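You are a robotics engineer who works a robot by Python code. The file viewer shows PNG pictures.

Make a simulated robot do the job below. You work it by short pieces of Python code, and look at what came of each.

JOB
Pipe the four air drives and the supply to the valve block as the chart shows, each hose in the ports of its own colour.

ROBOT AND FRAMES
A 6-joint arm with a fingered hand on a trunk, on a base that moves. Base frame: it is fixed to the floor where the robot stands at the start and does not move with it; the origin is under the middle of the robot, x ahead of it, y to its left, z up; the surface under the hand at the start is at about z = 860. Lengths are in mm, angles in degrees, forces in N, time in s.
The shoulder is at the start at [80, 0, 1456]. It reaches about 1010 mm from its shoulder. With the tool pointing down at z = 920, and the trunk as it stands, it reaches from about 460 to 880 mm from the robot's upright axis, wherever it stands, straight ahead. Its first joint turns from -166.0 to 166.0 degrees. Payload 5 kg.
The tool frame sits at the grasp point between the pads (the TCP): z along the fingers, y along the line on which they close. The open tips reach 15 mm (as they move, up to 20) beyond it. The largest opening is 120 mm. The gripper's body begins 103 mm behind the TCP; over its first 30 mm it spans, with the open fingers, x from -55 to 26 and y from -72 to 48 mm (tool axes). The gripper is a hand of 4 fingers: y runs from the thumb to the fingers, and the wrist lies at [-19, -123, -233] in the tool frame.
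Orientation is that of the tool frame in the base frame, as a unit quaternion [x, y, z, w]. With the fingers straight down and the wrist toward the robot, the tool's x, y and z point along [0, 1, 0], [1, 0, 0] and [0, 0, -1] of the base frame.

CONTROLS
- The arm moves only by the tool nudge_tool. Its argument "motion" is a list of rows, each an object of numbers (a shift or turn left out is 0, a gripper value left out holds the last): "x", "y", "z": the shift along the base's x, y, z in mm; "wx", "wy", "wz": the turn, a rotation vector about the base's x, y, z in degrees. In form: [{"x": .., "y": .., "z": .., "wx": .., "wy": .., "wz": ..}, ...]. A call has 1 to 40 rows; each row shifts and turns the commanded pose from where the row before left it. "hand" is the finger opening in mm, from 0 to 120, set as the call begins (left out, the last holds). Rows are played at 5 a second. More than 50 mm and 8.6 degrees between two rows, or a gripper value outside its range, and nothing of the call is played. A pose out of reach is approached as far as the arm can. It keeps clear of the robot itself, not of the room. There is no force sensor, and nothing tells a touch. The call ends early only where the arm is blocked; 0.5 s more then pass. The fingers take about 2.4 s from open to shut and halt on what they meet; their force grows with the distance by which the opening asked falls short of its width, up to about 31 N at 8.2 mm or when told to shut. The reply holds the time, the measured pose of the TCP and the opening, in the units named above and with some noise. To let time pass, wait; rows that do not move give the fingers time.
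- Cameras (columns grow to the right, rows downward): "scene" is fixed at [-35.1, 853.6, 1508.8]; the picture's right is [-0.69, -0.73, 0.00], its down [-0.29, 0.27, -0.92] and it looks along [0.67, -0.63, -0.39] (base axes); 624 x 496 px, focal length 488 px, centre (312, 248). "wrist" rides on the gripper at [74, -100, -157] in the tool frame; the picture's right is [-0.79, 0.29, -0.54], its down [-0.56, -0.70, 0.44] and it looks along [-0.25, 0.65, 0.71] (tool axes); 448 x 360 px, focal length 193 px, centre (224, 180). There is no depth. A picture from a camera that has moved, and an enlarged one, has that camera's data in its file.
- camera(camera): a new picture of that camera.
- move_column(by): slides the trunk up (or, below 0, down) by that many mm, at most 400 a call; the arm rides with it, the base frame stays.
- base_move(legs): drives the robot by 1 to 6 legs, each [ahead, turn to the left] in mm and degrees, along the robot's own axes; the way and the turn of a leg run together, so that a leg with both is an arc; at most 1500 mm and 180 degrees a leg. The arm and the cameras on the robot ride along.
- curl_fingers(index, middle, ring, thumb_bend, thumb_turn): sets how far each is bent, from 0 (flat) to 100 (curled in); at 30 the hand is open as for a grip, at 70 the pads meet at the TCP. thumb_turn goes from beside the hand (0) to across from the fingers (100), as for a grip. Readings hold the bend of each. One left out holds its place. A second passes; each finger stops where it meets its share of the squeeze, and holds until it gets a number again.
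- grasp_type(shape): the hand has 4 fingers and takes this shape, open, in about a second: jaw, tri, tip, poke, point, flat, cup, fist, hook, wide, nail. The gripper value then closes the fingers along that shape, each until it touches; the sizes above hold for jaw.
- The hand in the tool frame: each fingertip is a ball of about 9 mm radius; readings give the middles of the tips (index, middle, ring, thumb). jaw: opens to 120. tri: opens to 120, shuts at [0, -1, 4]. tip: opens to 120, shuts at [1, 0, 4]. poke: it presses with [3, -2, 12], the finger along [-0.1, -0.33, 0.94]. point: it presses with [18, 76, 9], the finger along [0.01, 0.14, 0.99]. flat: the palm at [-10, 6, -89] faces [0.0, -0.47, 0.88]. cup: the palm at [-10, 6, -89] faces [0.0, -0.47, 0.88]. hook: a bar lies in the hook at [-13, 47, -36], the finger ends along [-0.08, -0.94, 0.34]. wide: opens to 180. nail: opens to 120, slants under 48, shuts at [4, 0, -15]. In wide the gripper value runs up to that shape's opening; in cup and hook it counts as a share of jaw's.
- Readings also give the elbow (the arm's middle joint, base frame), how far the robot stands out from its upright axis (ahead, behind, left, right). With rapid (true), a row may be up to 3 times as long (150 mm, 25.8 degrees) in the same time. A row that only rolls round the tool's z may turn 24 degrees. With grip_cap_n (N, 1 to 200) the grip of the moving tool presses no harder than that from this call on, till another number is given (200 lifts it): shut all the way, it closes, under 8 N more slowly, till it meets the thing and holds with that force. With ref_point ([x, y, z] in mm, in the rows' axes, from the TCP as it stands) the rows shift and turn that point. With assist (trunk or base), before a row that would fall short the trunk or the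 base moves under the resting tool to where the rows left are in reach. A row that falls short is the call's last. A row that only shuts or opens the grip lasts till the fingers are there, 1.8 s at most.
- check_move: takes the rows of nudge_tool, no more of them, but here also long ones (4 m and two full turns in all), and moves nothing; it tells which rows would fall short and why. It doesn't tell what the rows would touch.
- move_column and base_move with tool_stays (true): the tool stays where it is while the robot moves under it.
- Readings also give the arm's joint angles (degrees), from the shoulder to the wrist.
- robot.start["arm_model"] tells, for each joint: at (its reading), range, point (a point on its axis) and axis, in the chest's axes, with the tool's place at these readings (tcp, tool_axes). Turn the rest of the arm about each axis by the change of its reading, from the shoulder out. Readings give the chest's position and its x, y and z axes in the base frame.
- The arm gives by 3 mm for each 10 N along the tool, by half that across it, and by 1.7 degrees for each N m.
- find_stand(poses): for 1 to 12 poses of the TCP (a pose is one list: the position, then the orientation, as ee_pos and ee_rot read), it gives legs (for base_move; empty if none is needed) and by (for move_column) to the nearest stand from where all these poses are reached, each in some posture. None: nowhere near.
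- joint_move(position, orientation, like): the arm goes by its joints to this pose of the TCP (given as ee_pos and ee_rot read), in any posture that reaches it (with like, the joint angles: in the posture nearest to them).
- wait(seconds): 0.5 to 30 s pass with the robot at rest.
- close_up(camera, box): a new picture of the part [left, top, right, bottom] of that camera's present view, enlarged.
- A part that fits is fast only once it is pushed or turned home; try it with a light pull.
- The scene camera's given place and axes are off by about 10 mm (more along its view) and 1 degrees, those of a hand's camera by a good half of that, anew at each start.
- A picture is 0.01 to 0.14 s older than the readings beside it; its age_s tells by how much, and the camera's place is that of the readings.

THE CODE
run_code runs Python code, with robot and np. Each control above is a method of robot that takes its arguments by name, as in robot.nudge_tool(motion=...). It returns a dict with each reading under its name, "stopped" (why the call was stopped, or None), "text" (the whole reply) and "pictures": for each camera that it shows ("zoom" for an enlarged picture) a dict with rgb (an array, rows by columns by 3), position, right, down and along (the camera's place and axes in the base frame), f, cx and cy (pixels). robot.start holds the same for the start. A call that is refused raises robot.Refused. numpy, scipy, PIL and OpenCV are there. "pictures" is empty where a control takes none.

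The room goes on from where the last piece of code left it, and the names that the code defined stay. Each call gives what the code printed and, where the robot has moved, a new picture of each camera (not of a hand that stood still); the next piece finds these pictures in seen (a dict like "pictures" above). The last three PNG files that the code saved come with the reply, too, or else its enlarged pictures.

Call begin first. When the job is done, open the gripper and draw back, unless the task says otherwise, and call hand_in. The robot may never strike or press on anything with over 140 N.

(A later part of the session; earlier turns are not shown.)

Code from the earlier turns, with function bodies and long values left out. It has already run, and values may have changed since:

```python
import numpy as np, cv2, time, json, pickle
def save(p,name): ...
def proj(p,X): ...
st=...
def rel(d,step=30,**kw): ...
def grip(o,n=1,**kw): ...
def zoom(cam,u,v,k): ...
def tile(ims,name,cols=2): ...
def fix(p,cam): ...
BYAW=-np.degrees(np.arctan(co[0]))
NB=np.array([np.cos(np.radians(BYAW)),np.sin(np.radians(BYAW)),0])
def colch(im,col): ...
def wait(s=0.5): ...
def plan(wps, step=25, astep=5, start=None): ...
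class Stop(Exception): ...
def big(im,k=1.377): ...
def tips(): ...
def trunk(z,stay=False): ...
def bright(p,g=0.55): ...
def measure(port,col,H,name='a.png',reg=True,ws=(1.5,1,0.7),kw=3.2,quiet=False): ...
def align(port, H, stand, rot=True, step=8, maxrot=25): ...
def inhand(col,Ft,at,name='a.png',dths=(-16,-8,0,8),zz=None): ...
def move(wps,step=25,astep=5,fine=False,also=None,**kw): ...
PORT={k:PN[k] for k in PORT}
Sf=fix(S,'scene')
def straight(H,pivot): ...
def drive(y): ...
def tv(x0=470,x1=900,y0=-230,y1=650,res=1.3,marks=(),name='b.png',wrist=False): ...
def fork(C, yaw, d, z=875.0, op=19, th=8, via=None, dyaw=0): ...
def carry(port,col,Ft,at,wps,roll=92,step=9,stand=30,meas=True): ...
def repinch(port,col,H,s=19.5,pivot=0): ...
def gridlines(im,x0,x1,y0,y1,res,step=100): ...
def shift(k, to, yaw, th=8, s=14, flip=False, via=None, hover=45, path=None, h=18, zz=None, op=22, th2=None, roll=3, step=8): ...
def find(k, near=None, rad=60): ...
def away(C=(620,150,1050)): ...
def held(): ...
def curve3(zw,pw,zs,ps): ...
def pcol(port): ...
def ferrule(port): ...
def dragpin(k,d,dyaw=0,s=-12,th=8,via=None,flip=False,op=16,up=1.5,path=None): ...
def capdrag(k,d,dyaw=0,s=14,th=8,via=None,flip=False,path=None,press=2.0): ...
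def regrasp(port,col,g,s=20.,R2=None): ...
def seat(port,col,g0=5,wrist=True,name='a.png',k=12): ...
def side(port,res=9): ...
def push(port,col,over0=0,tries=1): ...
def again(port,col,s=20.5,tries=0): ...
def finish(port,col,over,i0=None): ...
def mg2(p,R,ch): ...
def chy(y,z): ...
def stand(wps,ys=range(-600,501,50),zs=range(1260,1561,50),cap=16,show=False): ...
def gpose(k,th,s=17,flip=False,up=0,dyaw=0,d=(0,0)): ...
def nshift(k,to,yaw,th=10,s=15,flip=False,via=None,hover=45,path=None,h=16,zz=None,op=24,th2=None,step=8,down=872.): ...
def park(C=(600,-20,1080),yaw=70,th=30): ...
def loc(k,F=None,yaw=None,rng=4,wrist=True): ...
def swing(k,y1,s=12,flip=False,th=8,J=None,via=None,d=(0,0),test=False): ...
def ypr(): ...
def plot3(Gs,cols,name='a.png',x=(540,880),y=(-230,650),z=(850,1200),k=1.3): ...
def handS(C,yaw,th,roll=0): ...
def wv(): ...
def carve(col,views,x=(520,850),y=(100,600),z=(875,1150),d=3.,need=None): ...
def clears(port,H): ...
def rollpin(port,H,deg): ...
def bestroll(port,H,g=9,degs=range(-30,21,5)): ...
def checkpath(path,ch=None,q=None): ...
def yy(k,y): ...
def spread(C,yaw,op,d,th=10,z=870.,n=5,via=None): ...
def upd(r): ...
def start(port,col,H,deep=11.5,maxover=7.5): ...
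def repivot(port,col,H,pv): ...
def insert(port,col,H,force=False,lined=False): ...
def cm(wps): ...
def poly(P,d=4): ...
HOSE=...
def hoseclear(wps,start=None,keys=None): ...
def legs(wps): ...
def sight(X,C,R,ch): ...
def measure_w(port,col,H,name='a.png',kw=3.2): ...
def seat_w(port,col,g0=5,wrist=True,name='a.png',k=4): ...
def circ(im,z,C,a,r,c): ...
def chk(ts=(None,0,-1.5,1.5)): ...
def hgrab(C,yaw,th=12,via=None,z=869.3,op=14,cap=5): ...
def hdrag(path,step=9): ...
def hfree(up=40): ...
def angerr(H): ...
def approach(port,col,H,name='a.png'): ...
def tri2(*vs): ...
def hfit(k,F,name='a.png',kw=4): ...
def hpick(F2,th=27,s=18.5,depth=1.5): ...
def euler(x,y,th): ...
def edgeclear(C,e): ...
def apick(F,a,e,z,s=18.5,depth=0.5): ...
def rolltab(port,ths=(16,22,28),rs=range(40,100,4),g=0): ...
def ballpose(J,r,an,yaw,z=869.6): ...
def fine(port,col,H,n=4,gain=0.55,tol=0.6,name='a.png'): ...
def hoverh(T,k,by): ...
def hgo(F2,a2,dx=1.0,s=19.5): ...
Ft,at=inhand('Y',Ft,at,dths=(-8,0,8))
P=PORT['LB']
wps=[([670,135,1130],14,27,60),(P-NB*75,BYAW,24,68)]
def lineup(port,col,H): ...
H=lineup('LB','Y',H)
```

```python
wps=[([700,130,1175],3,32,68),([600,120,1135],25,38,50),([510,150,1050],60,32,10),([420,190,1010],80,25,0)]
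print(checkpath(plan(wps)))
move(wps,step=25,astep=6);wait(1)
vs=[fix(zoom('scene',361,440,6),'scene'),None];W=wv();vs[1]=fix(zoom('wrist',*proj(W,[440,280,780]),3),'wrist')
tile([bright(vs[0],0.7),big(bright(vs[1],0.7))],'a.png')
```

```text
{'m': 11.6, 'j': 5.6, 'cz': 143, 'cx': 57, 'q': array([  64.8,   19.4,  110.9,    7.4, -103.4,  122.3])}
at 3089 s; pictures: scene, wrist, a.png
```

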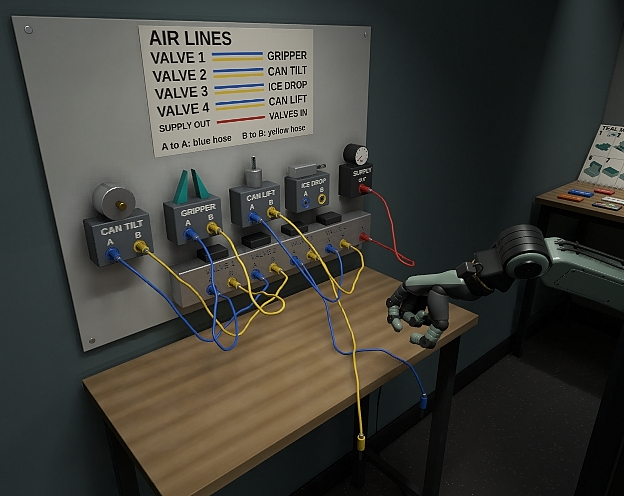

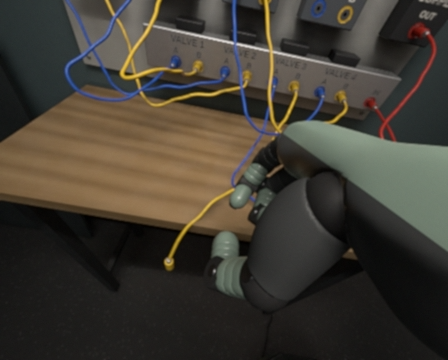

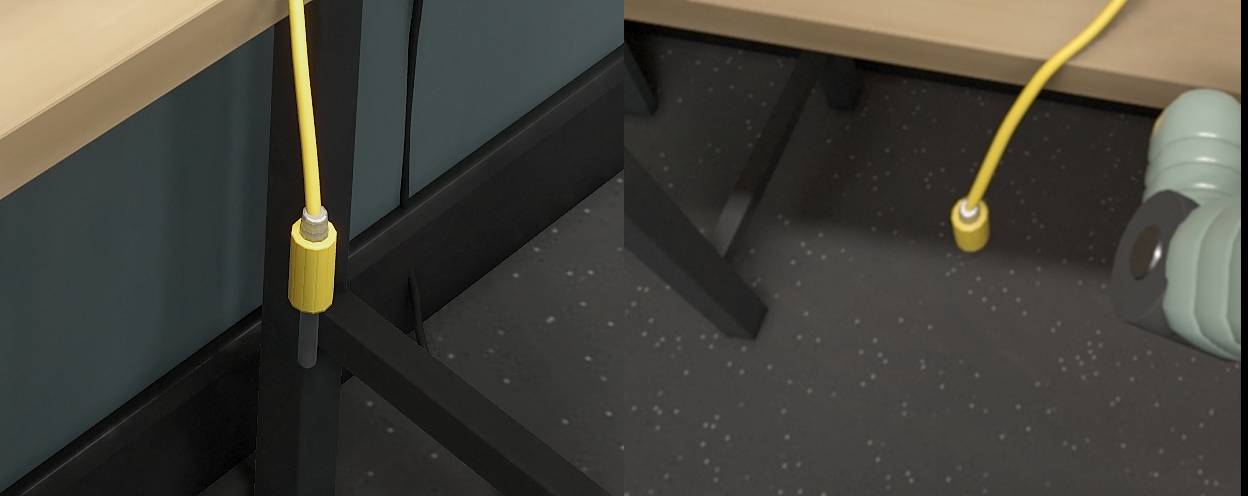

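```python
T,e=tri2((vs[0],(315,213)),(vs[1],((969-624)/1.377,208/1.377)));print('Y3a',T,e)
def hoverh(T,k,by):
    C=T+[0,0,-18]
    drive(by)
    move([([380,T[1],960],130,0,0),([350,T[1],880],178,-35,0)],step=30,astep=7)
    trunk(max(1270,min(1380,T[2]+545)),True)
    move([(C+[-60,0,28],178,-59,0)],step=20,astep=5);wait(1)
    return hfit(k,T+[0,0,-36.5])
F2,a2=hoverh(T,'Y3a',-220)
```

```text
Y3a [453.5 266.7 796.6] [0.5, 0.5]
Y3a [454.7 266.  759. ] [0.02, 0.02, -1.0] [59, 75] [61, 77] 1.63
at 3102 s; pictures: scene, wrist, a.png
```

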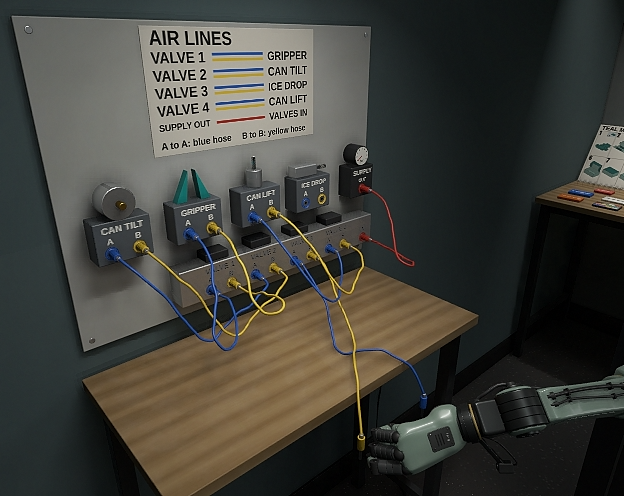

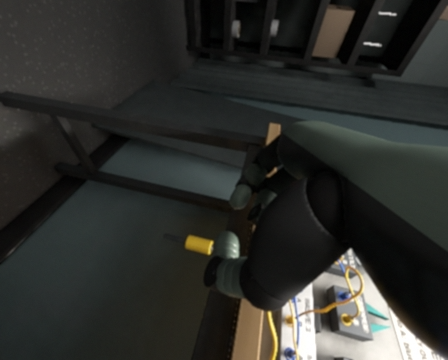

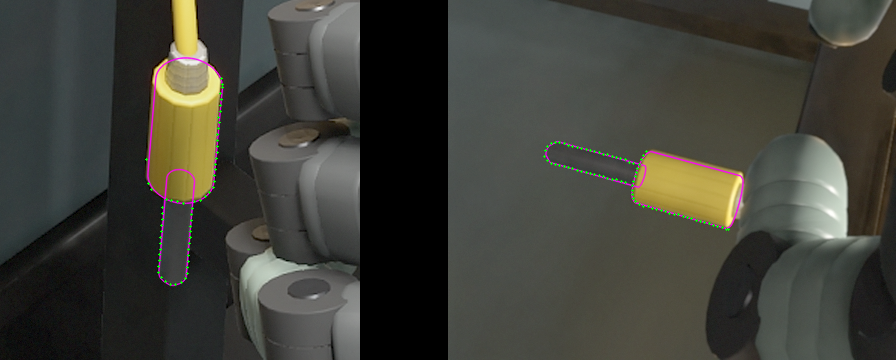

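```python
Ft,at=hgo(F2,a2)
```

```text
err [ 0.4  0.4 -1.6] open 10.2 idx [5.4, 12.8, -14.3] thumb [3.3, -17.1, -16.8]
open 8.0 idx [6.0, 11.0, -14.4] thumb [2.9, -14.9, -16.4]
at 3112 s; pictures: scene, wrist, a.png
```

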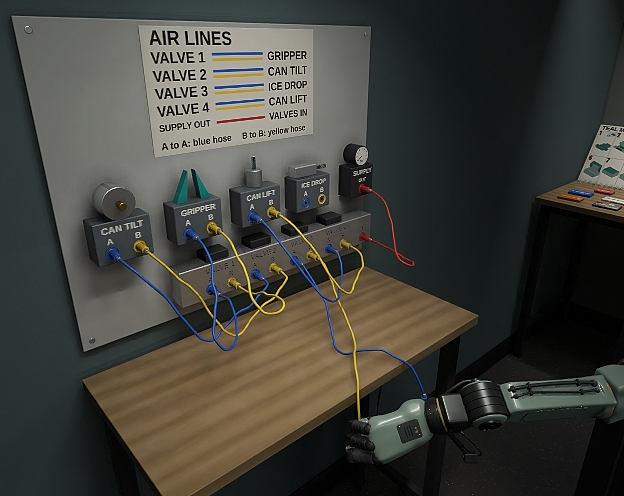

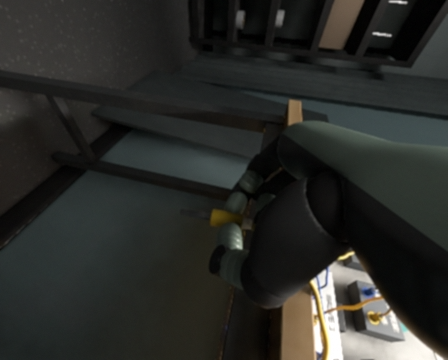

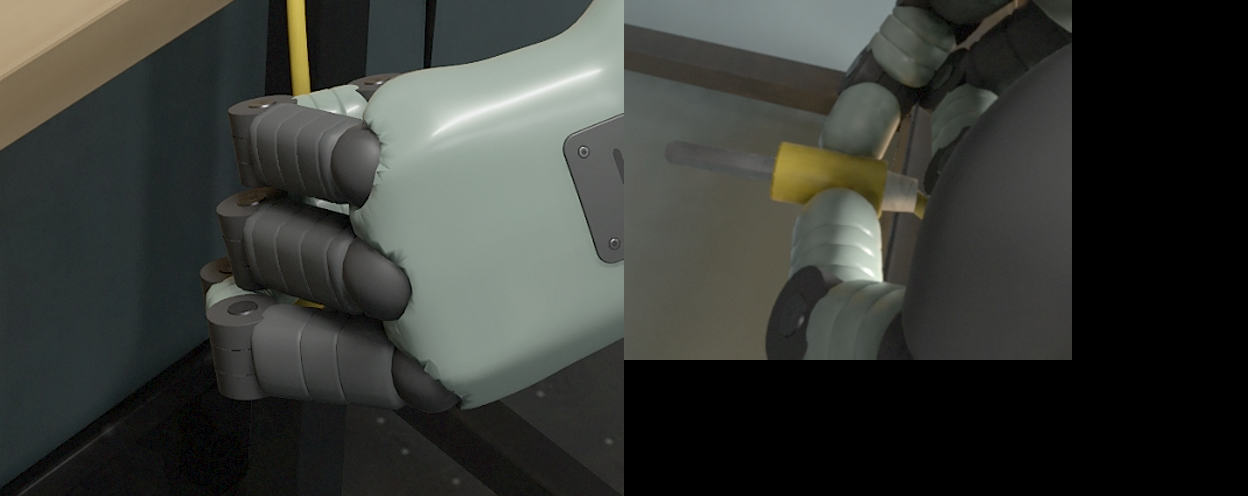

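```python
move([([430,255,820],178,-45,0)],step=9,astep=3)
trunk(1440,True)
move([([405,230,895],178,-22,0)],step=9,astep=3);tips()
drive(-520)
wps=[([372,150,950],178,-15,0),([360,40,950],178,-15,0),([365,-55,930],178,-18,0)]
print(checkpath(plan(wps)),cm(wps))
move(wps,step=9,astep=3);tips()
```

```text
open 8.1 idx [5.1, 11.5, -14.2] thumb [4.1, -15.2, -17.6]
base [50.5, -532.0, 1440.8] 86.8 None
{'m': 34.0, 'j': 7.7, 'cz': 92, 'cx': 414, 'q': array([ 40.1,   1.1, 113. ,  13.5, -72.9, -45. ])} every row is in reach
open 7.5 idx [5.1, 11.5, -14.2] thumb [3.2, -15.5, -16.5]
at 3135 s; pictures: scene, wrist
```

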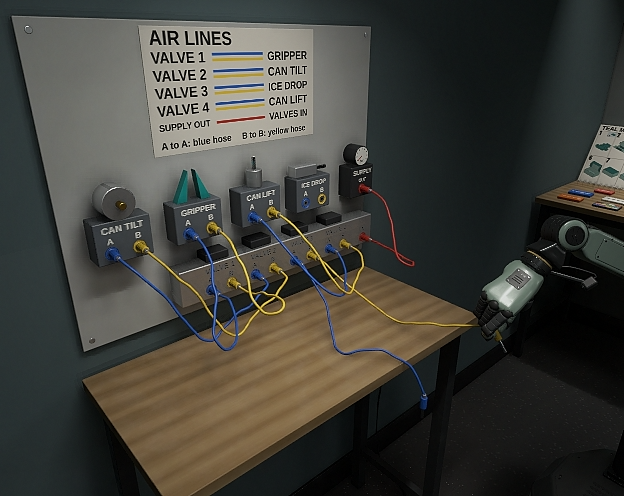

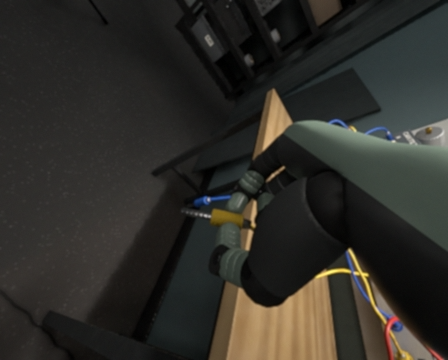

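```python
move([([388,-70,855],178,-30,0)],step=9,astep=3)
trunk(1330,True)
move([([420,-76,795],178,-48,0),([445,-76,762],178,-59,0)],step=8,astep=3);tips()
grip(24,3);wait();rel([-50,0,0],step=8);wait(1)
F2,a2=None,None
```

```text
open 6.8 idx [6.4, 10.9, -14.5] thumb [2.0, -14.9, -17.3]
at 3150 s; pictures: scene, wrist
```

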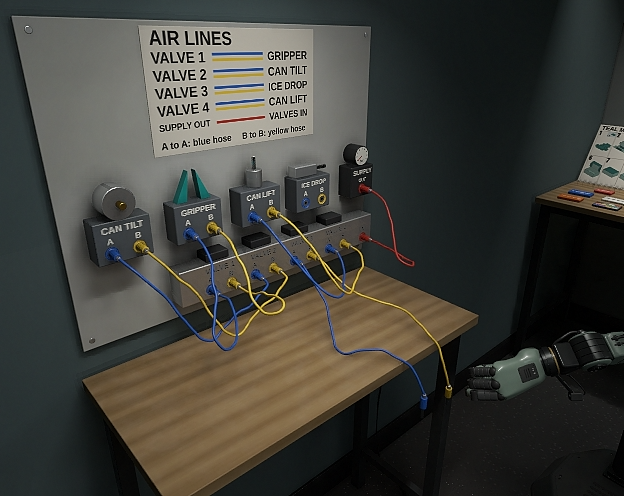

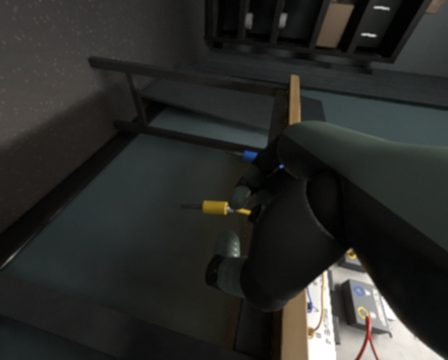

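```python
W=wv();zs=fix(zoom('scene',448,392,8),'scene');zw=fix(zoom('wrist',215,208,4),'wrist')
def blob(z,col):
    M=((colch(z['rgb'],col)>{'Y':0.6,'B':0.25}[col])&(z['rgb'].max(2)>35)).astype(np.uint8);D=cv2.distanceTransform(M,cv2.DIST_L2,5);m=D>0.75*D.max();v,u=np.nonzero(m);return u.mean()+.5,v.mean()+.5
Cy,e=tri2((zs,blob(zs,'Y')),(zw,blob(zw,'Y')));print('Y3a barrel',Cy,e)
rel([-25,0,0],step=12)
move([([375,68,795],178,-59,0),([385,68,798],178,-59,0)],step=20,astep=5);wait(1)
F2,a2=hfit('B4b',[445,68,752])
```

```text
Y3a barrel [436.1 -16.3 735.5] [1.0, 1.0]
B4b [444.4  69.1 751.7] [0.0, 0.0, -1.0] [69, 92] [74, 93] 1.82
at 3157 s; pictures: scene, wrist, a.png
```

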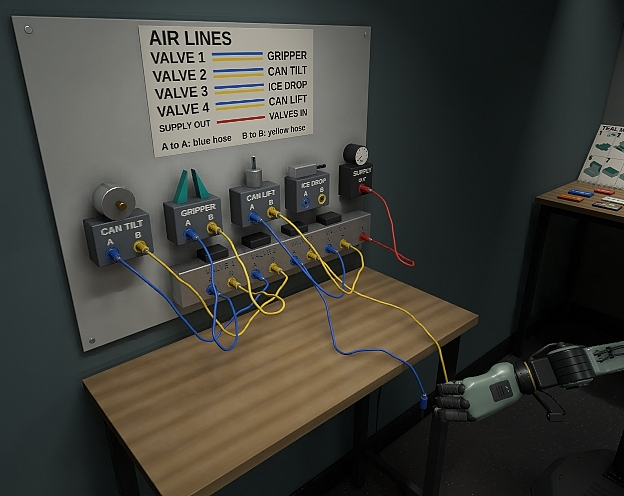

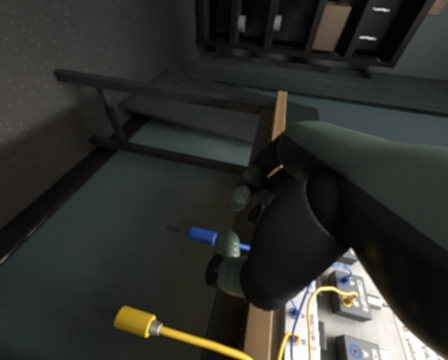

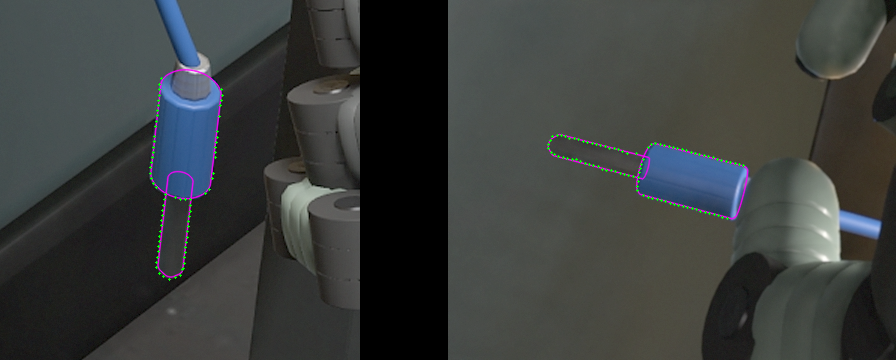

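```python
Ft,at=hgo(F2,a2)
if not held(): raise Stop('missed')
move([([420,78,812],178,-46,0)],step=9,astep=3)
trunk(1420,True)
move([([400,85,885],178,-20,0)],step=9,astep=3);tips()
trunk(1520,True)
move([([420,90,960],170,10,0),([450,100,1030],130,28,0)],step=9,astep=3);tips()
Ft,at=inhand('B',Ft,at,dths=(-8,0,8),name='b.png')
P=PORT['IA']
print(stand([(P-NB*18,BYAW,22,62),(P-NB*80,BYAW,22,62),(P-NB*18,BYAW,30,62)],zs=range(1260,1561,25),show=True))
```

```text
err [ 0.5  0.2 -0.4] open 9.2 idx [4.7, 11.9, -14.9] thumb [3.0, -17.3, -16.6]
open 7.4 idx [5.3, 11.1, -14.9] thumb [1.8, -14.5, -17.2]
open 7.2 idx [5.3, 11.1, -14.9] thumb [2.5, -14.7, -17.3]
open 7.0 idx [5.3, 11.1, -14.9] thumb [3.5, -17.1, -16.5]
F [ 438.   115.3 1031.5] dir [131.4   0.1] th/side [27.9 -4.4] grip s -20.0 off [ 1.1  1.  -2. ] [47, 70] [50, 85]
[(-450, 1335, 7), (-400, 1435, 18), (-350, 1510, 22), (-300, 1535, 24), (-250, 1560, 24), (-200, 1560, 22), (-150, 1560, 20), (-100, 1560, 18), (-50, 1560, 16), (0, 1560, 15), (50, 1560, 14), (100, 1560, 14), (150, 1560, 13), (200, 1560, 7), (250, 1485, 8)]
(-400, 1435, 19.0)
at 3182 s; pictures: scene, wrist, a.png, b.png
```

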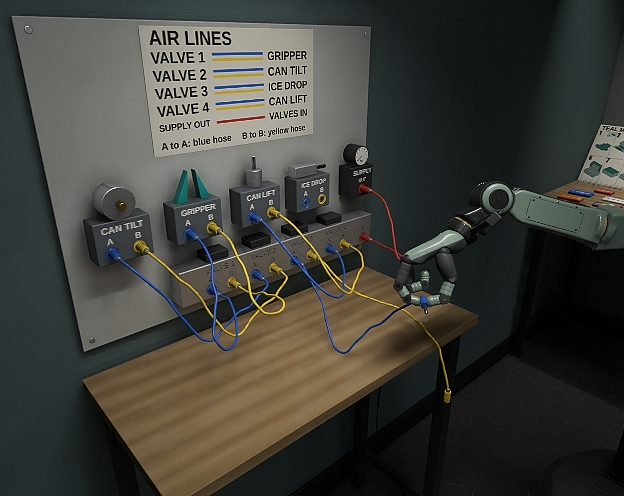

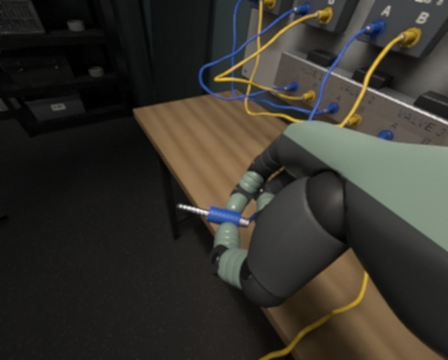

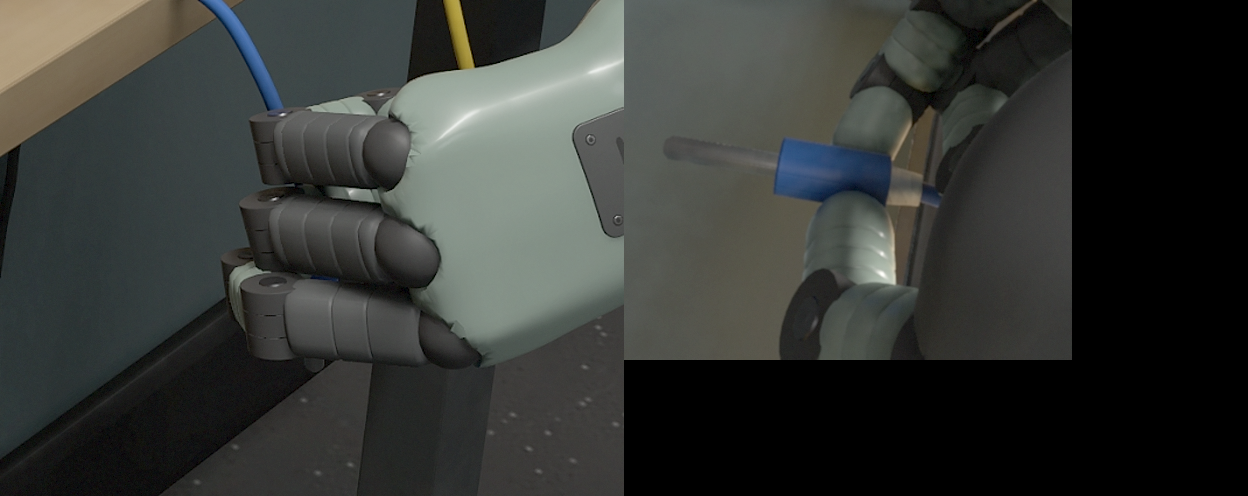

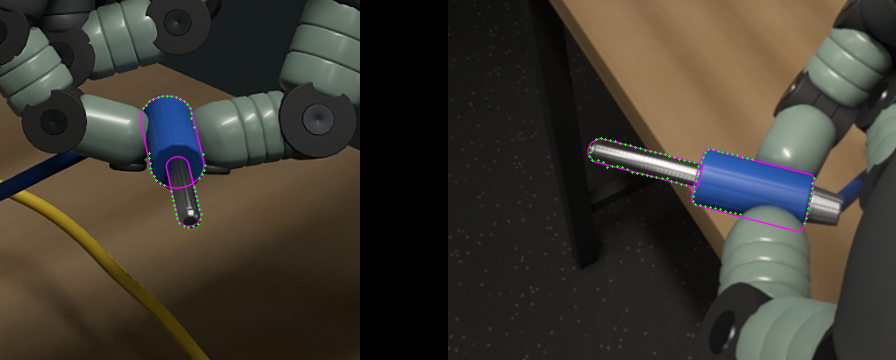

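```python
move([([500,90,1065],80,30,5),([570,80,1095],45,32,30)],step=9,astep=3);tips()
drive(-310)
wps=[([670,70,1135],14,30,55),(P-NB*77,BYAW,27,60)]
legs(wps);print(checkpath(plan(wps)))
move(wps,step=9,astep=3);tips()
H=measure('IA','B',dict(F=Ft,a=at,d=np.zeros(3)),dths=(-8,0,8))
```

```text
open 6.4 idx [4.8, 9.9, -15.3] thumb [2.2, -15.7, -17.0]
base [63.5, -314.9, 1520.6] 86.4 None
[ 670   70 1135] (14, 30, 55) {'Y1': 226, 'B2': 240, 'R': 83, 'Y4': 198, 'B1': 303, 'B3': 136}
[ 763.   63. 1135.] (np.float64(-1.7604767376933141), 27, 60) {'Y1': 236, 'B2': 213, 'R': 89, 'Y4': 170, 'B1': 291, 'B3': 116}
{'m': 12.3, 'j': 5.1, 'cz': 208, 'cx': 67, 'q': array([  59.8,   24.8,  100.1,    0.5, -102.7,  109.6])}
open 7.0 idx [6.1, 10.1, -15.2] thumb [3.0, -15.7, -16.9]
IA tip(n,l,z) [-26.2  -1.7   3.8] dir [2.3 2.7] th/side [27.6 -6.7] s -21.7 off [ 1.   1.5 -1.5] d [-0.9  0.  -0.4] hole True True [52, 72] [53, 73]
at 3202 s; pictures: scene, wrist, a.png
```

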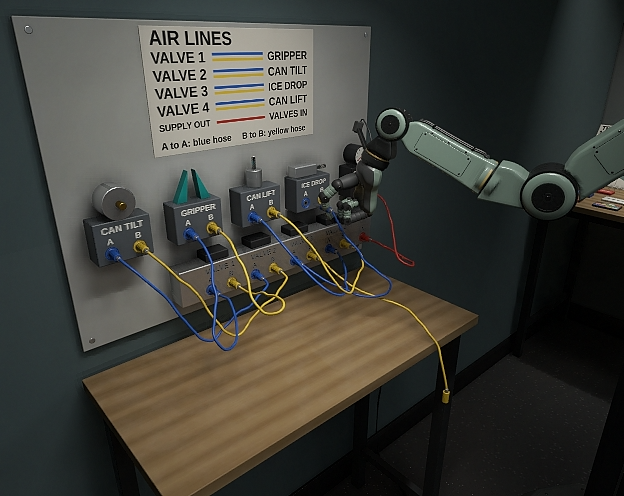

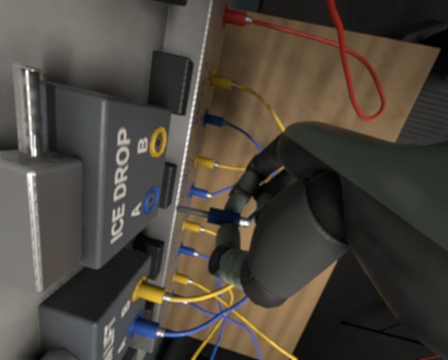

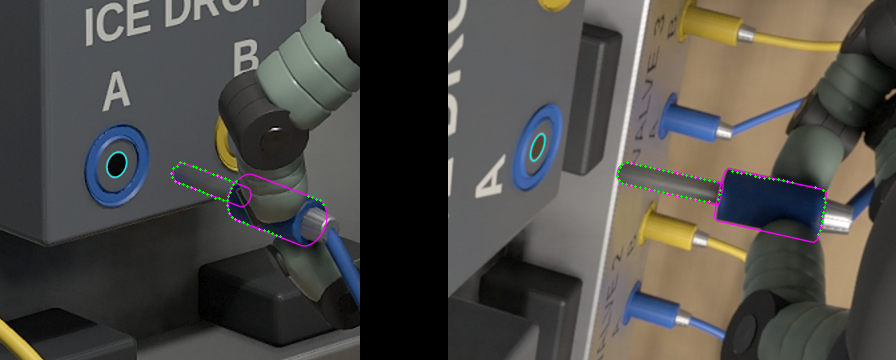

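```python
H=lineup('IA','B',H)
```

```text
IA tip(n,l,z) [-16.5   3.2  -0.4] dir [1.2 0.8] th/side [28.1 -8.1] s -21.5 off [ 1.4  1.  -2.2] d [-0.6 -0.3 -0.5] hole True True [46, 64] [51, 67]
IA tip(n,l,z) [-1.9 -1.4  0.1] dir [0.5 0.2] th/side [28.5 -8.3] s -23.1 off [ 1.4 -0.1 -2.5] d [-0.7 -0.4 -0.5] hole True True [51, 61] [53, 69]
IA tip(n,l,z) [-2.3 -0.7  0.5] dir [0.2 0.2] th/side [28.3 -8.2] s -22.1 off [ 1.7  0.1 -3.2] d [-0.9  0.6 -0.1] hole True True [46, 69] [49, 69]
IA tip(n,l,z) [-1.7 -0.   0.1] dir [0.1 0. ] th/side [28.3 -8. ] s -22.5 off [ 1.3  1.4 -2. ] d [-0.6  0.1 -0.2] hole True True [46, 63] [48, 70]
[(19, 63, 27), (12, 56, 20), (0, 44, 8)] [(0, 50.6), (4, 62.0), (8, 72.0), (12, 77.8), (16, 84.1)] [ 66.9  45.2  65.3   8.3 -88.6 139.6]
ang 0.1
at 3207 s; pictures: scene, wrist, a.png
```

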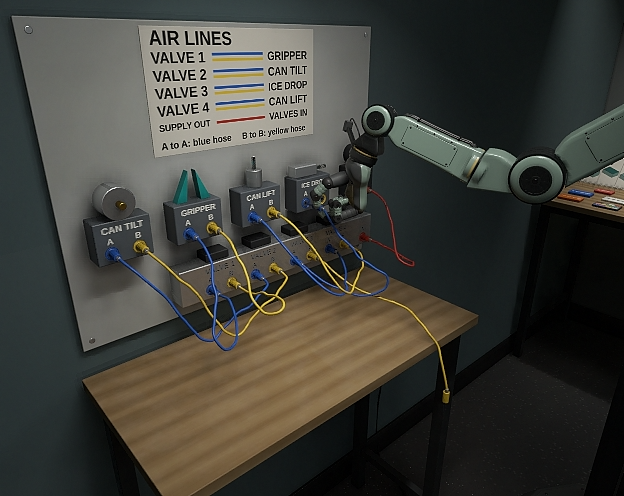

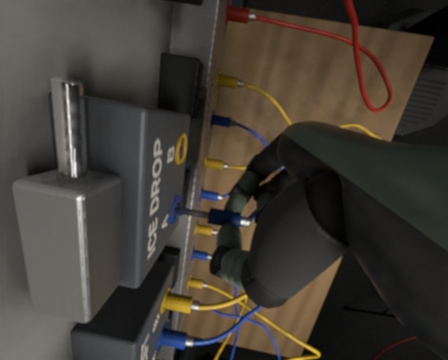

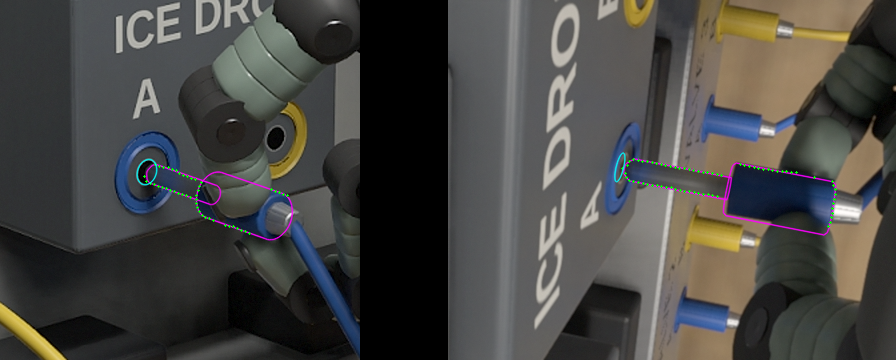

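```python
insert('IA','B',H,lined=True,force=True)
```

```text
out 20.6 q3.2 pn -41.5; out 13.5 q3.2 pn -33.9; out 12.5 q3.2 pn -32.9; over 3.0 open 7.1 idx [5.7, 10.9, -15.1] thumb [2.0, -15.0, -16.8]
repinch, pivot 0
out 13.2 q3.2 pn -31.8; in port: gap 11.3 dir [-0.  -0.1] [34, 43]
open 7.5 idx [4.7, 11.1, -14.8] thumb [3.1, -15.1, -17.2]
out 12.4 q3.2 pn -32.0; clearance at home: camera 48 fingers 8
out 6.4 q3.2 pn -23.7; out 1.0 q3.2 pn -17.1; out 0.9 q3.1 pn -17.7; over 12.0
out -0.2 q3.2 pn -20.8; out -0.2 q3.3 pn -54.8; DONE ['IN', 'SO', 'V1A', 'V1B', 'GB', 'V2A', 'TA', 'V2B', 'TB', 'GA', 'V3A', 'V3B', 'V4A', 'LA', 'V4B', 'LB', 'IA']
at 3234 s; pictures: scene, wrist, a.png
```

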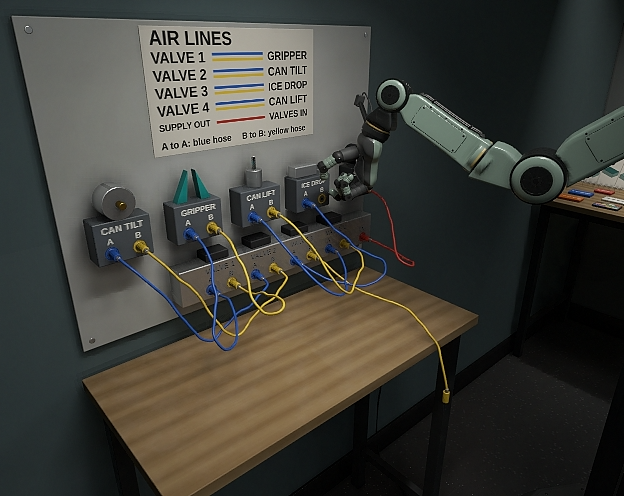

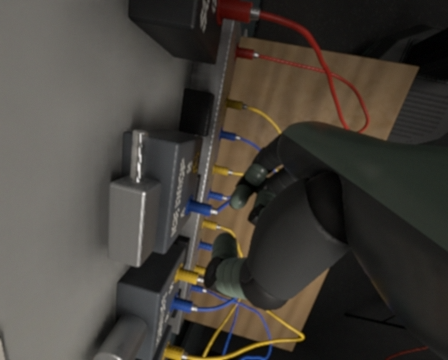

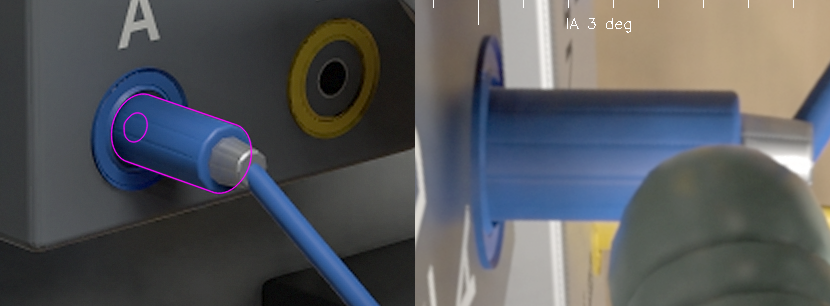

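```python
wps=[([700,40,1180],3,34,60),([590,40,1140],25,38,45),([490,20,1070],60,32,10)]
print(checkpath(plan(wps)))
move(wps,step=25,astep=6);wait(1)
W=wv();vI=[fix(zoom('scene',*proj(Sf,[730,30,1040]),4),'scene'),fix(zoom('wrist',*proj(W,[730,30,1040]),2),'wrist')]
tile([bright(vI[0],0.7),big(bright(vI[1],0.7))],'b.png')
move([([420,-10,1010],85,25,0)],step=25,astep=6)
F2,a2=hoverh(Cy+[0,0,22],'Y3a',-490)
```

```text
{'m': 10.4, 'j': 6.0, 'cz': 194, 'cx': 66, 'q': array([  61.2,   20.6,  110.9,    0.3, -104.6,  122. ])}
base [53.6, -495.1, 1520.2] 86.6 None
Y3a [439.6 -17.1 722. ] [-0.0, -0.01, -1.0] [48, 71] [58, 82] 1.72
at 3258 s; pictures: scene, wrist, b.png, a.png
```

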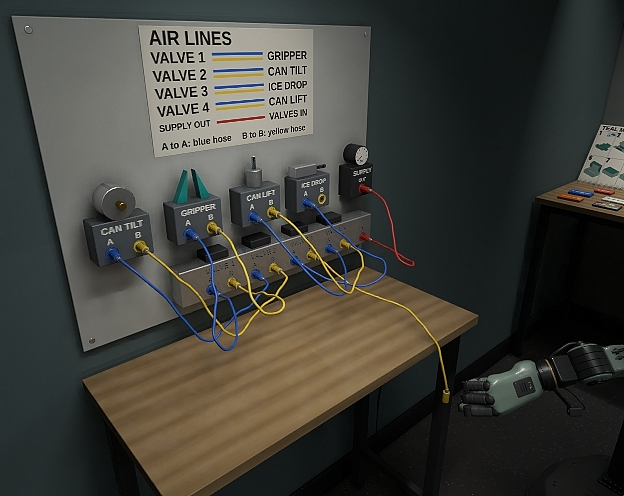

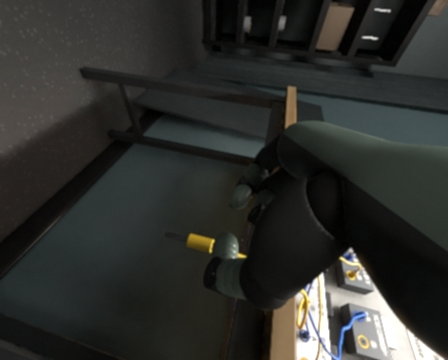

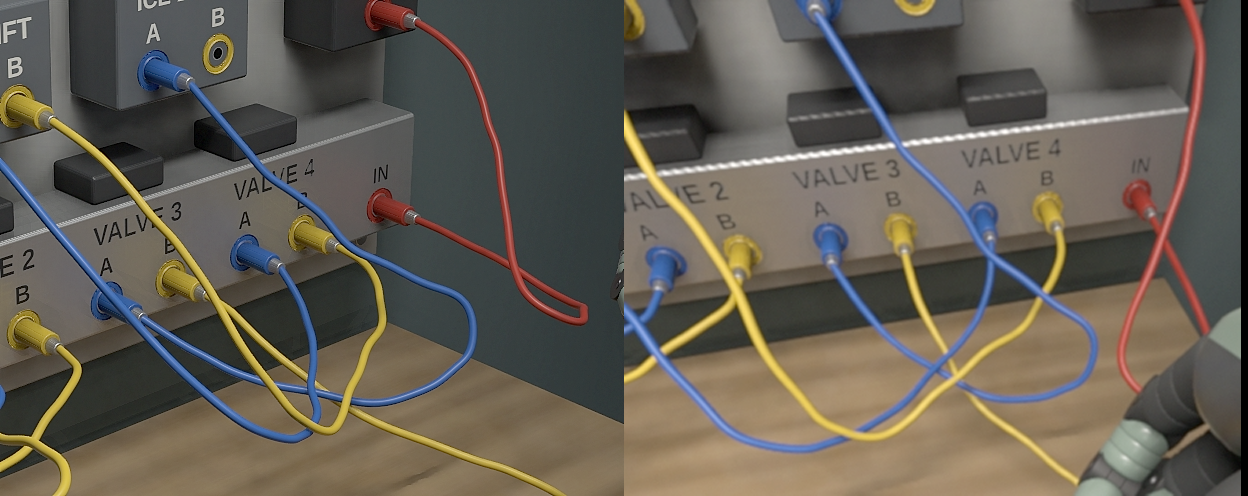

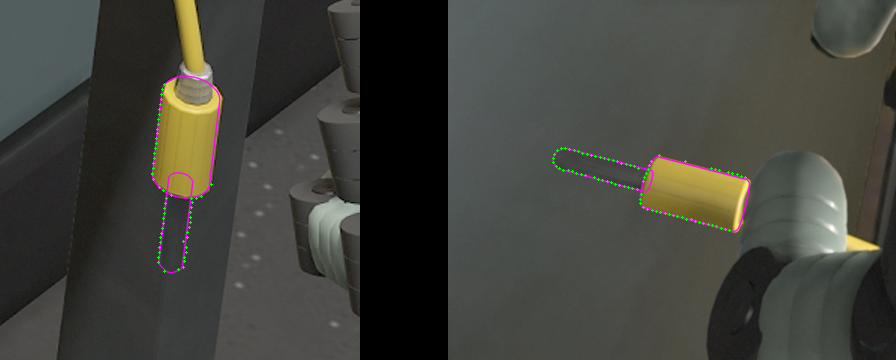

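```python
Ft,at=hgo(F2,a2,dx=0.3,s=18.5)
if not held(): raise Stop('missed')
move([([418,-15,785],178,-47,0)],step=9,astep=3)
trunk(1400,True)
move([([395,-10,865],178,-21,0)],step=9,astep=3);tips()
trunk(1520,True)
move([([410,0,950],170,10,0),([440,10,1025],130,28,0)],step=9,astep=3);tips()
Ft,at=inhand('Y',Ft,at,dths=(-8,0,8),name='b.png')
P=PORT['IB']
print(stand([(P-NB*18,BYAW,24,55),(P-NB*80,BYAW,24,55),(P-NB*18,BYAW,30,55)],zs=range(1260,1561,25),show=True))
```

```text
err [-0.  -0.3 -1.1] open 8.3 idx [4.6, 12.7, -15.1] thumb [2.7, -16.5, -17.1]
open 7.3 idx [5.4, 10.2, -14.9] thumb [1.7, -16.2, -16.4]
open 6.6 idx [5.4, 10.2, -14.9] thumb [3.6, -15.6, -16.3]
open 6.6 idx [5.4, 10.2, -14.9] thumb [3.6, -15.6, -16.3]
F [ 431.2   24.3 1022. ] dir [128.8   5.1] th/side [23.2 -1.7] grip s -17.0 off [-1.   1.4  2.4] [28, 71] [33, 79]
[(-500, 1360, 0), (-450, 1435, 16), (-400, 1510, 21), (-350, 1560, 24), (-300, 1560, 23), (-250, 1560, 20), (-200, 1560, 19), (-150, 1560, 17), (-100, 1560, 16), (-50, 1560, 15), (0, 1560, 15), (50, 1560, 15), (100, 1560, 15), (150, 1560, 9), (200, 1535, 14), (250, 1460, 8), (-494, 1360, 4)]
(-450, 1435, 16.5)
at 3285 s; pictures: scene, wrist, a.png, b.png
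```

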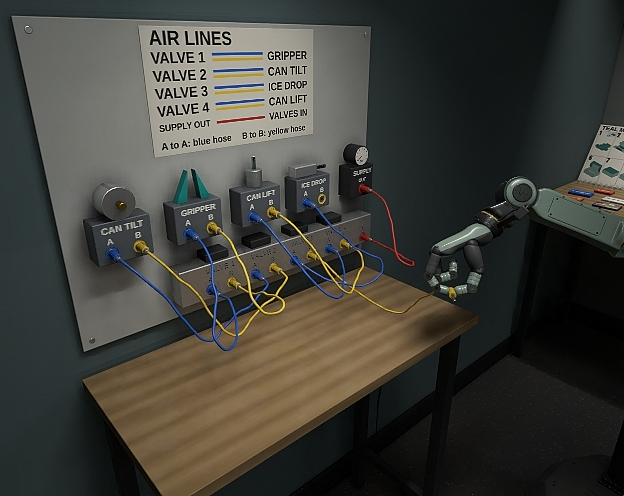

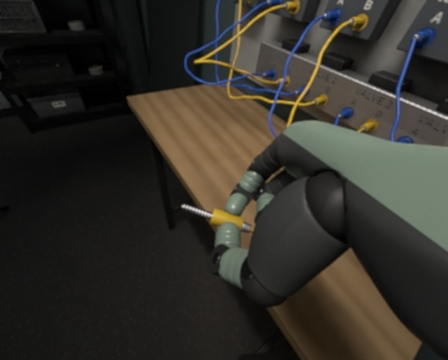

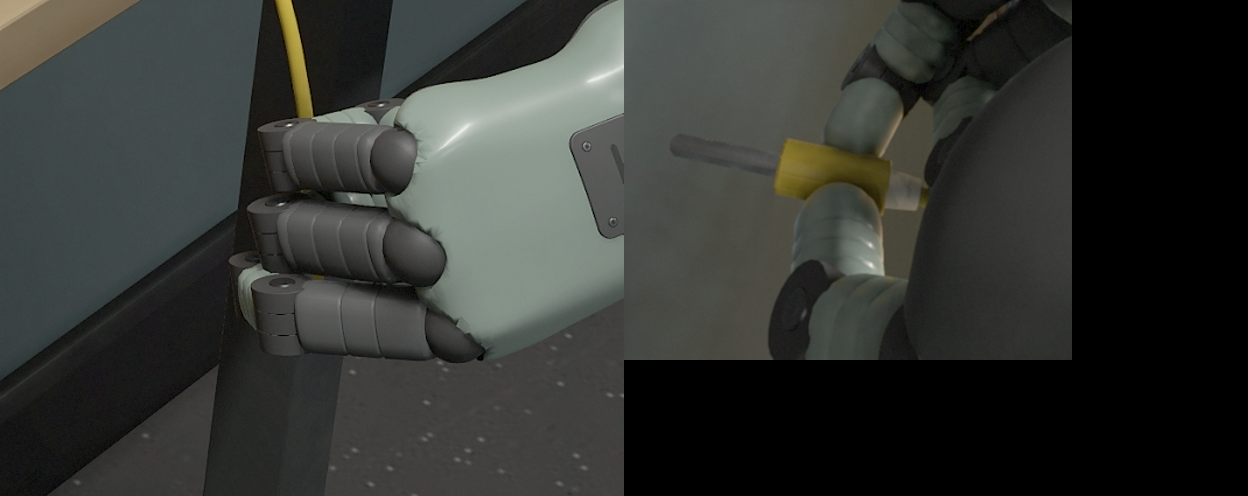

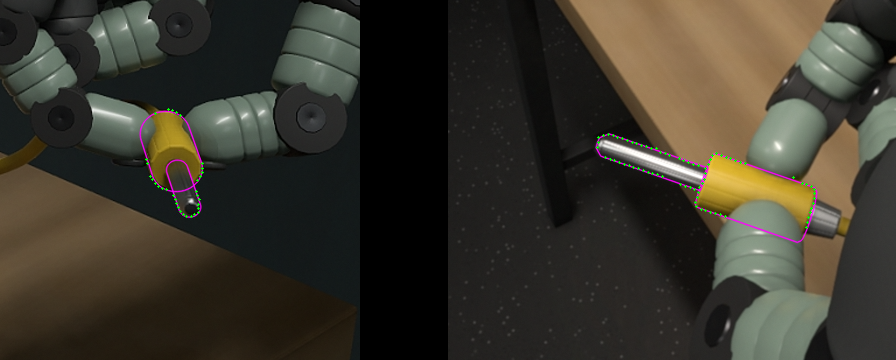

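```python
HOSE['B4']=poly([(840,61,1135),(803,62,1135),(745,35,1085),(700,5,1045),(650,-22,1000),(640,0,970),(700,55,960),(803,102,990)])
move([([495,10,1070],80,30,5),([560,10,1110],45,32,28)],step=9,astep=3);tips()
drive(-350)
wps=[([660,5,1145],14,30,50),(P-NB*74,BYAW,23,55)]
legs(wps);print(checkpath(plan(wps)))
move(wps,step=8,astep=3);tips()
H=measure('IB','Y',dict(F=Ft,a=at,d=np.zeros(3)),dths=(-8,0,8))
```

```text
open 5.9 idx [5.4, 10.2, -14.9] thumb [3.6, -15.6, -16.3]
base [61.9, -350.5, 1520.4] 86.3 None
[ 660    5 1145] (14, 30, 50) {'Y1': 292, 'B2': 298, 'R': 63, 'Y4': 254, 'B1': 365, 'B3': 165, 'B4': 69}
[ 764.    9. 1135.] (np.float64(-1.7604767376933141), 23, 55) {'Y1': 285, 'B2': 256, 'R': 34, 'Y4': 213, 'B1': 340, 'B3': 109, 'B4': 36}
{'m': 8.6, 'j': 5.9, 'cz': 225, 'cx': 64, 'q': array([  61.7,   25. ,  103.4,   -0.8, -106.4,  110.6])}
open 5.8 idx [5.4, 10.2, -14.9] thumb [3.6, -15.6, -16.3]
IB tip(n,l,z) [-26.8   0.9  -4.3] dir [-1.1  0. ] th/side [22.2 -2.3] s -18.4 off [-1.2  1.3  3.2] d [-0.2 -0.6 -0.3] hole True True [56, 66] [57, 69]
at 3303 s; pictures: scene, wrist, a.png
```

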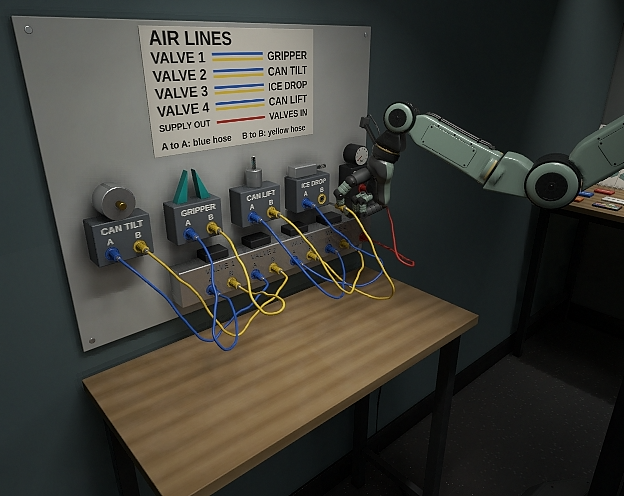

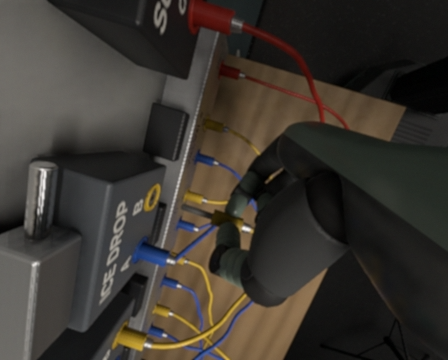

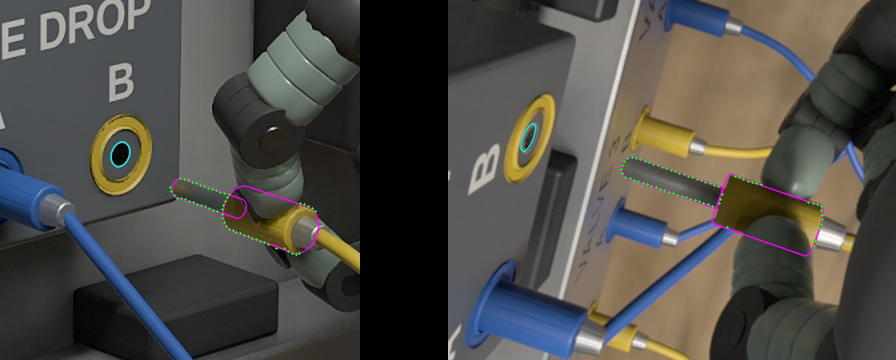

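```python
H=lineup('IB','Y',H)
```

```text
IB tip(n,l,z) [-14.7  -2.3  -0.3] dir [-0.9  0.7] th/side [21.3 -2.3] s -17.9 off [-0.9  1.4  2.4] d [-0.   0.3  0.1] hole True True [50, 66] [54, 69]
IB tip(n,l,z) [-3.1 -0.3 -0.4] dir [-0.2 -0.2] th/side [21.2 -2.2] s -18.5 off [-1.6  0.7  4.2] d [-0.2 -0.3 -0.2] hole True True [53, 65] [54, 68]
[(19, 49, 28), (12, 42, 21), (0, 30, 9)] [(0, 29.4), (4, 40.8), (8, 52.2), (12, 63.6), (16, 69.0)] [ 68.6  46.5  64.5   7.6 -91.7 128. ]
ang 0.3
at 3306 s; pictures: scene, wrist, a.png
```

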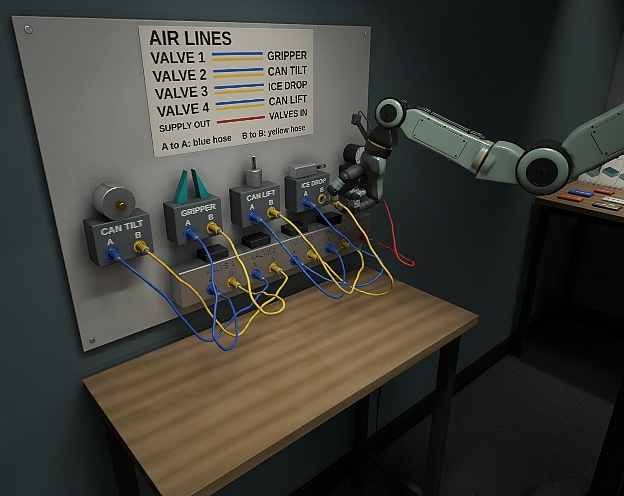

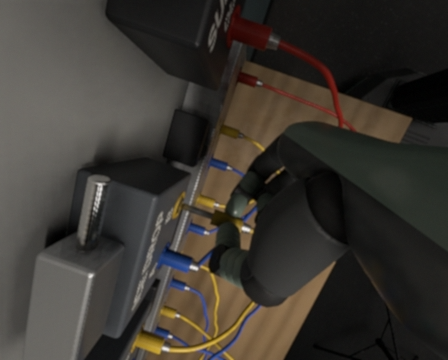

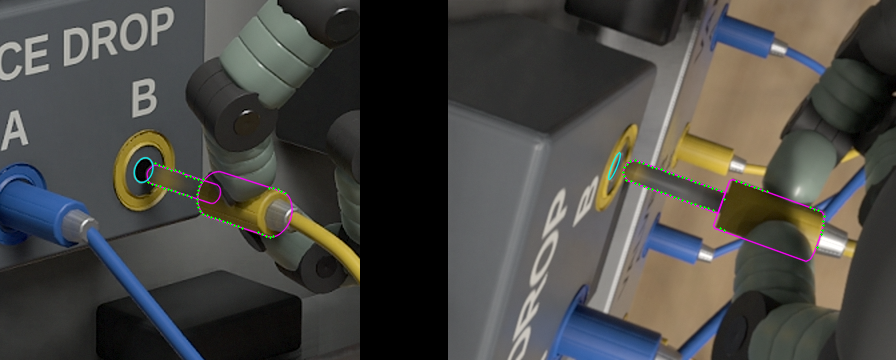

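```python
insert('IB','Y',H,lined=True,force=True)
```

```text
out 19.7 q3.7 pn -37.8; out 14.0 q3.7 pn -32.6; over -0.4 open 5.3 idx [5.4, 10.2, -14.9] thumb [3.2, -15.6, -16.2]
repinch, pivot 0
out 13.7 q3.6 pn -31.0; in port: gap 12.2 dir [-1.1  1.1] [31, 49]
open 6.8 idx [4.3, 10.7, -15.0] thumb [2.1, -15.6, -17.1]
out 13.7 q3.6 pn -32.4; clearance at home: camera 31 fingers 9
out 7.0 q3.6 pn -24.3; out 1.0 q3.7 pn -17.8; out 0.9 q3.6 pn -17.0; over 11.9
out 0.5 q3.6 pn -20.3; out 0.3 q3.6 pn -54.3; DONE ['IN', 'SO', 'V1A', 'V1B', 'GB', 'V2A', 'TA', 'V2B', 'TB', 'GA', 'V3A', 'V3B', 'V4A', 'LA', 'V4B', 'LB', 'IA', 'IB']
at 3332 s; pictures: scene, wrist, a.png
```

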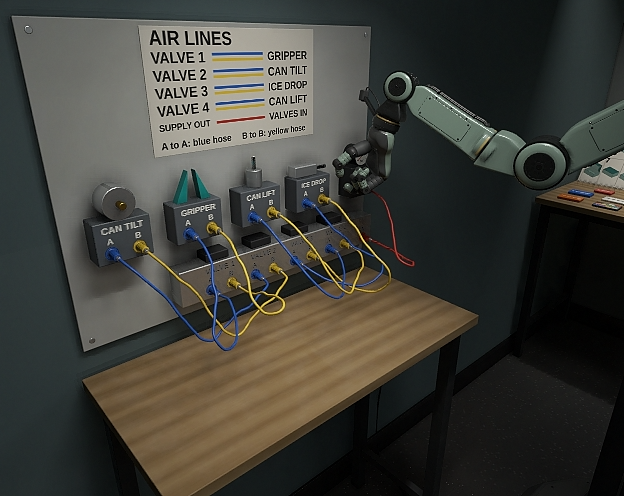

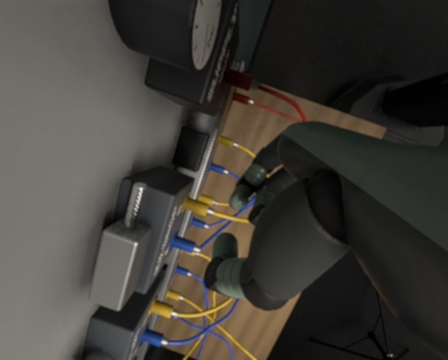

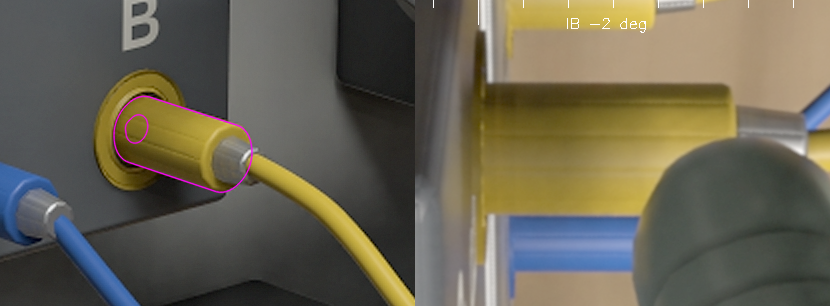

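```python
wps=[([700,-5,1185],3,34,56),([590,20,1150],25,38,45),([470,60,1100],55,35,10),([430,60,1090],65,35,5)]
print(checkpath(plan(wps)))
move(wps,step=25,astep=6);wait(2)
order=['TA','TB','GA','GB','LA','LB','IA','IB','SO','V1A','V1B','V2A','V2B','V3A','V3B','V4A','V4B','IN']
ims=[]
for p_ in order:
    print(p_,end=' ')
    try: seat(p_,pcol(p_),1,name=None,wrist=False)
    except Stop as x: print('(',x,')',end='')
    print()
    z=fix(zoom('scene',*proj(Sf,PORT[p_]-NB*15),13),'scene');im=cv2.resize(bright(z,0.7),(312,248),interpolation=cv2.INTER_AREA).copy();cv2.putText(im,p_,(5,22),0,0.7,(255,255,255),2);ims.append(im)
tile(ims[:9],'a.png',3);tile(ims[9:],'b.png',3)
save(zoom('scene',232,92,3.2),'c.png')
```

```text
{'m': 9.7, 'j': 7.3, 'cz': 218, 'cx': 66, 'q': array([  59.7,   22.5,  109.5,   -0.8, -105.3,  123.2])}
TA out 1.7 q3.3 pn -409.1; 
TB out 0.4 q2.9 pn -409.1; 
GA out 1.7 q3.4 pn -409.0; 
GB out 1.5 q3.7 pn -409.1; 
LA out 0.8 q3.4 pn -409.1; 
LB out 0.6 q3.7 pn -409.2; 
IA out -0.1 q3.2 pn -409.2; 
IB out 0.3 q3.6 pn -409.2; 
SO out 0.2 q3.7 pn -408.9; 
V1A out 1.4 q3.5 pn -409.1; 
V1B out 0.4 q3.7 pn -409.1; 
V2A out 0.0 q3.5 pn -409.1; 
V2B out 0.2 q3.6 pn -409.1; 
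V3A out 0.4 q3.5 pn -409.2; 
V3B out 0.7 q3.6 pn -409.2; 
V4A out 0.2 q3.5 pn -409.1; 
V4B out 0.3 q3.6 pn -409.1; 
IN out 0.6 q3.7 pn -409.1;
at 3339 s; pictures: scene, wrist, a.png, b.png, c.png
```

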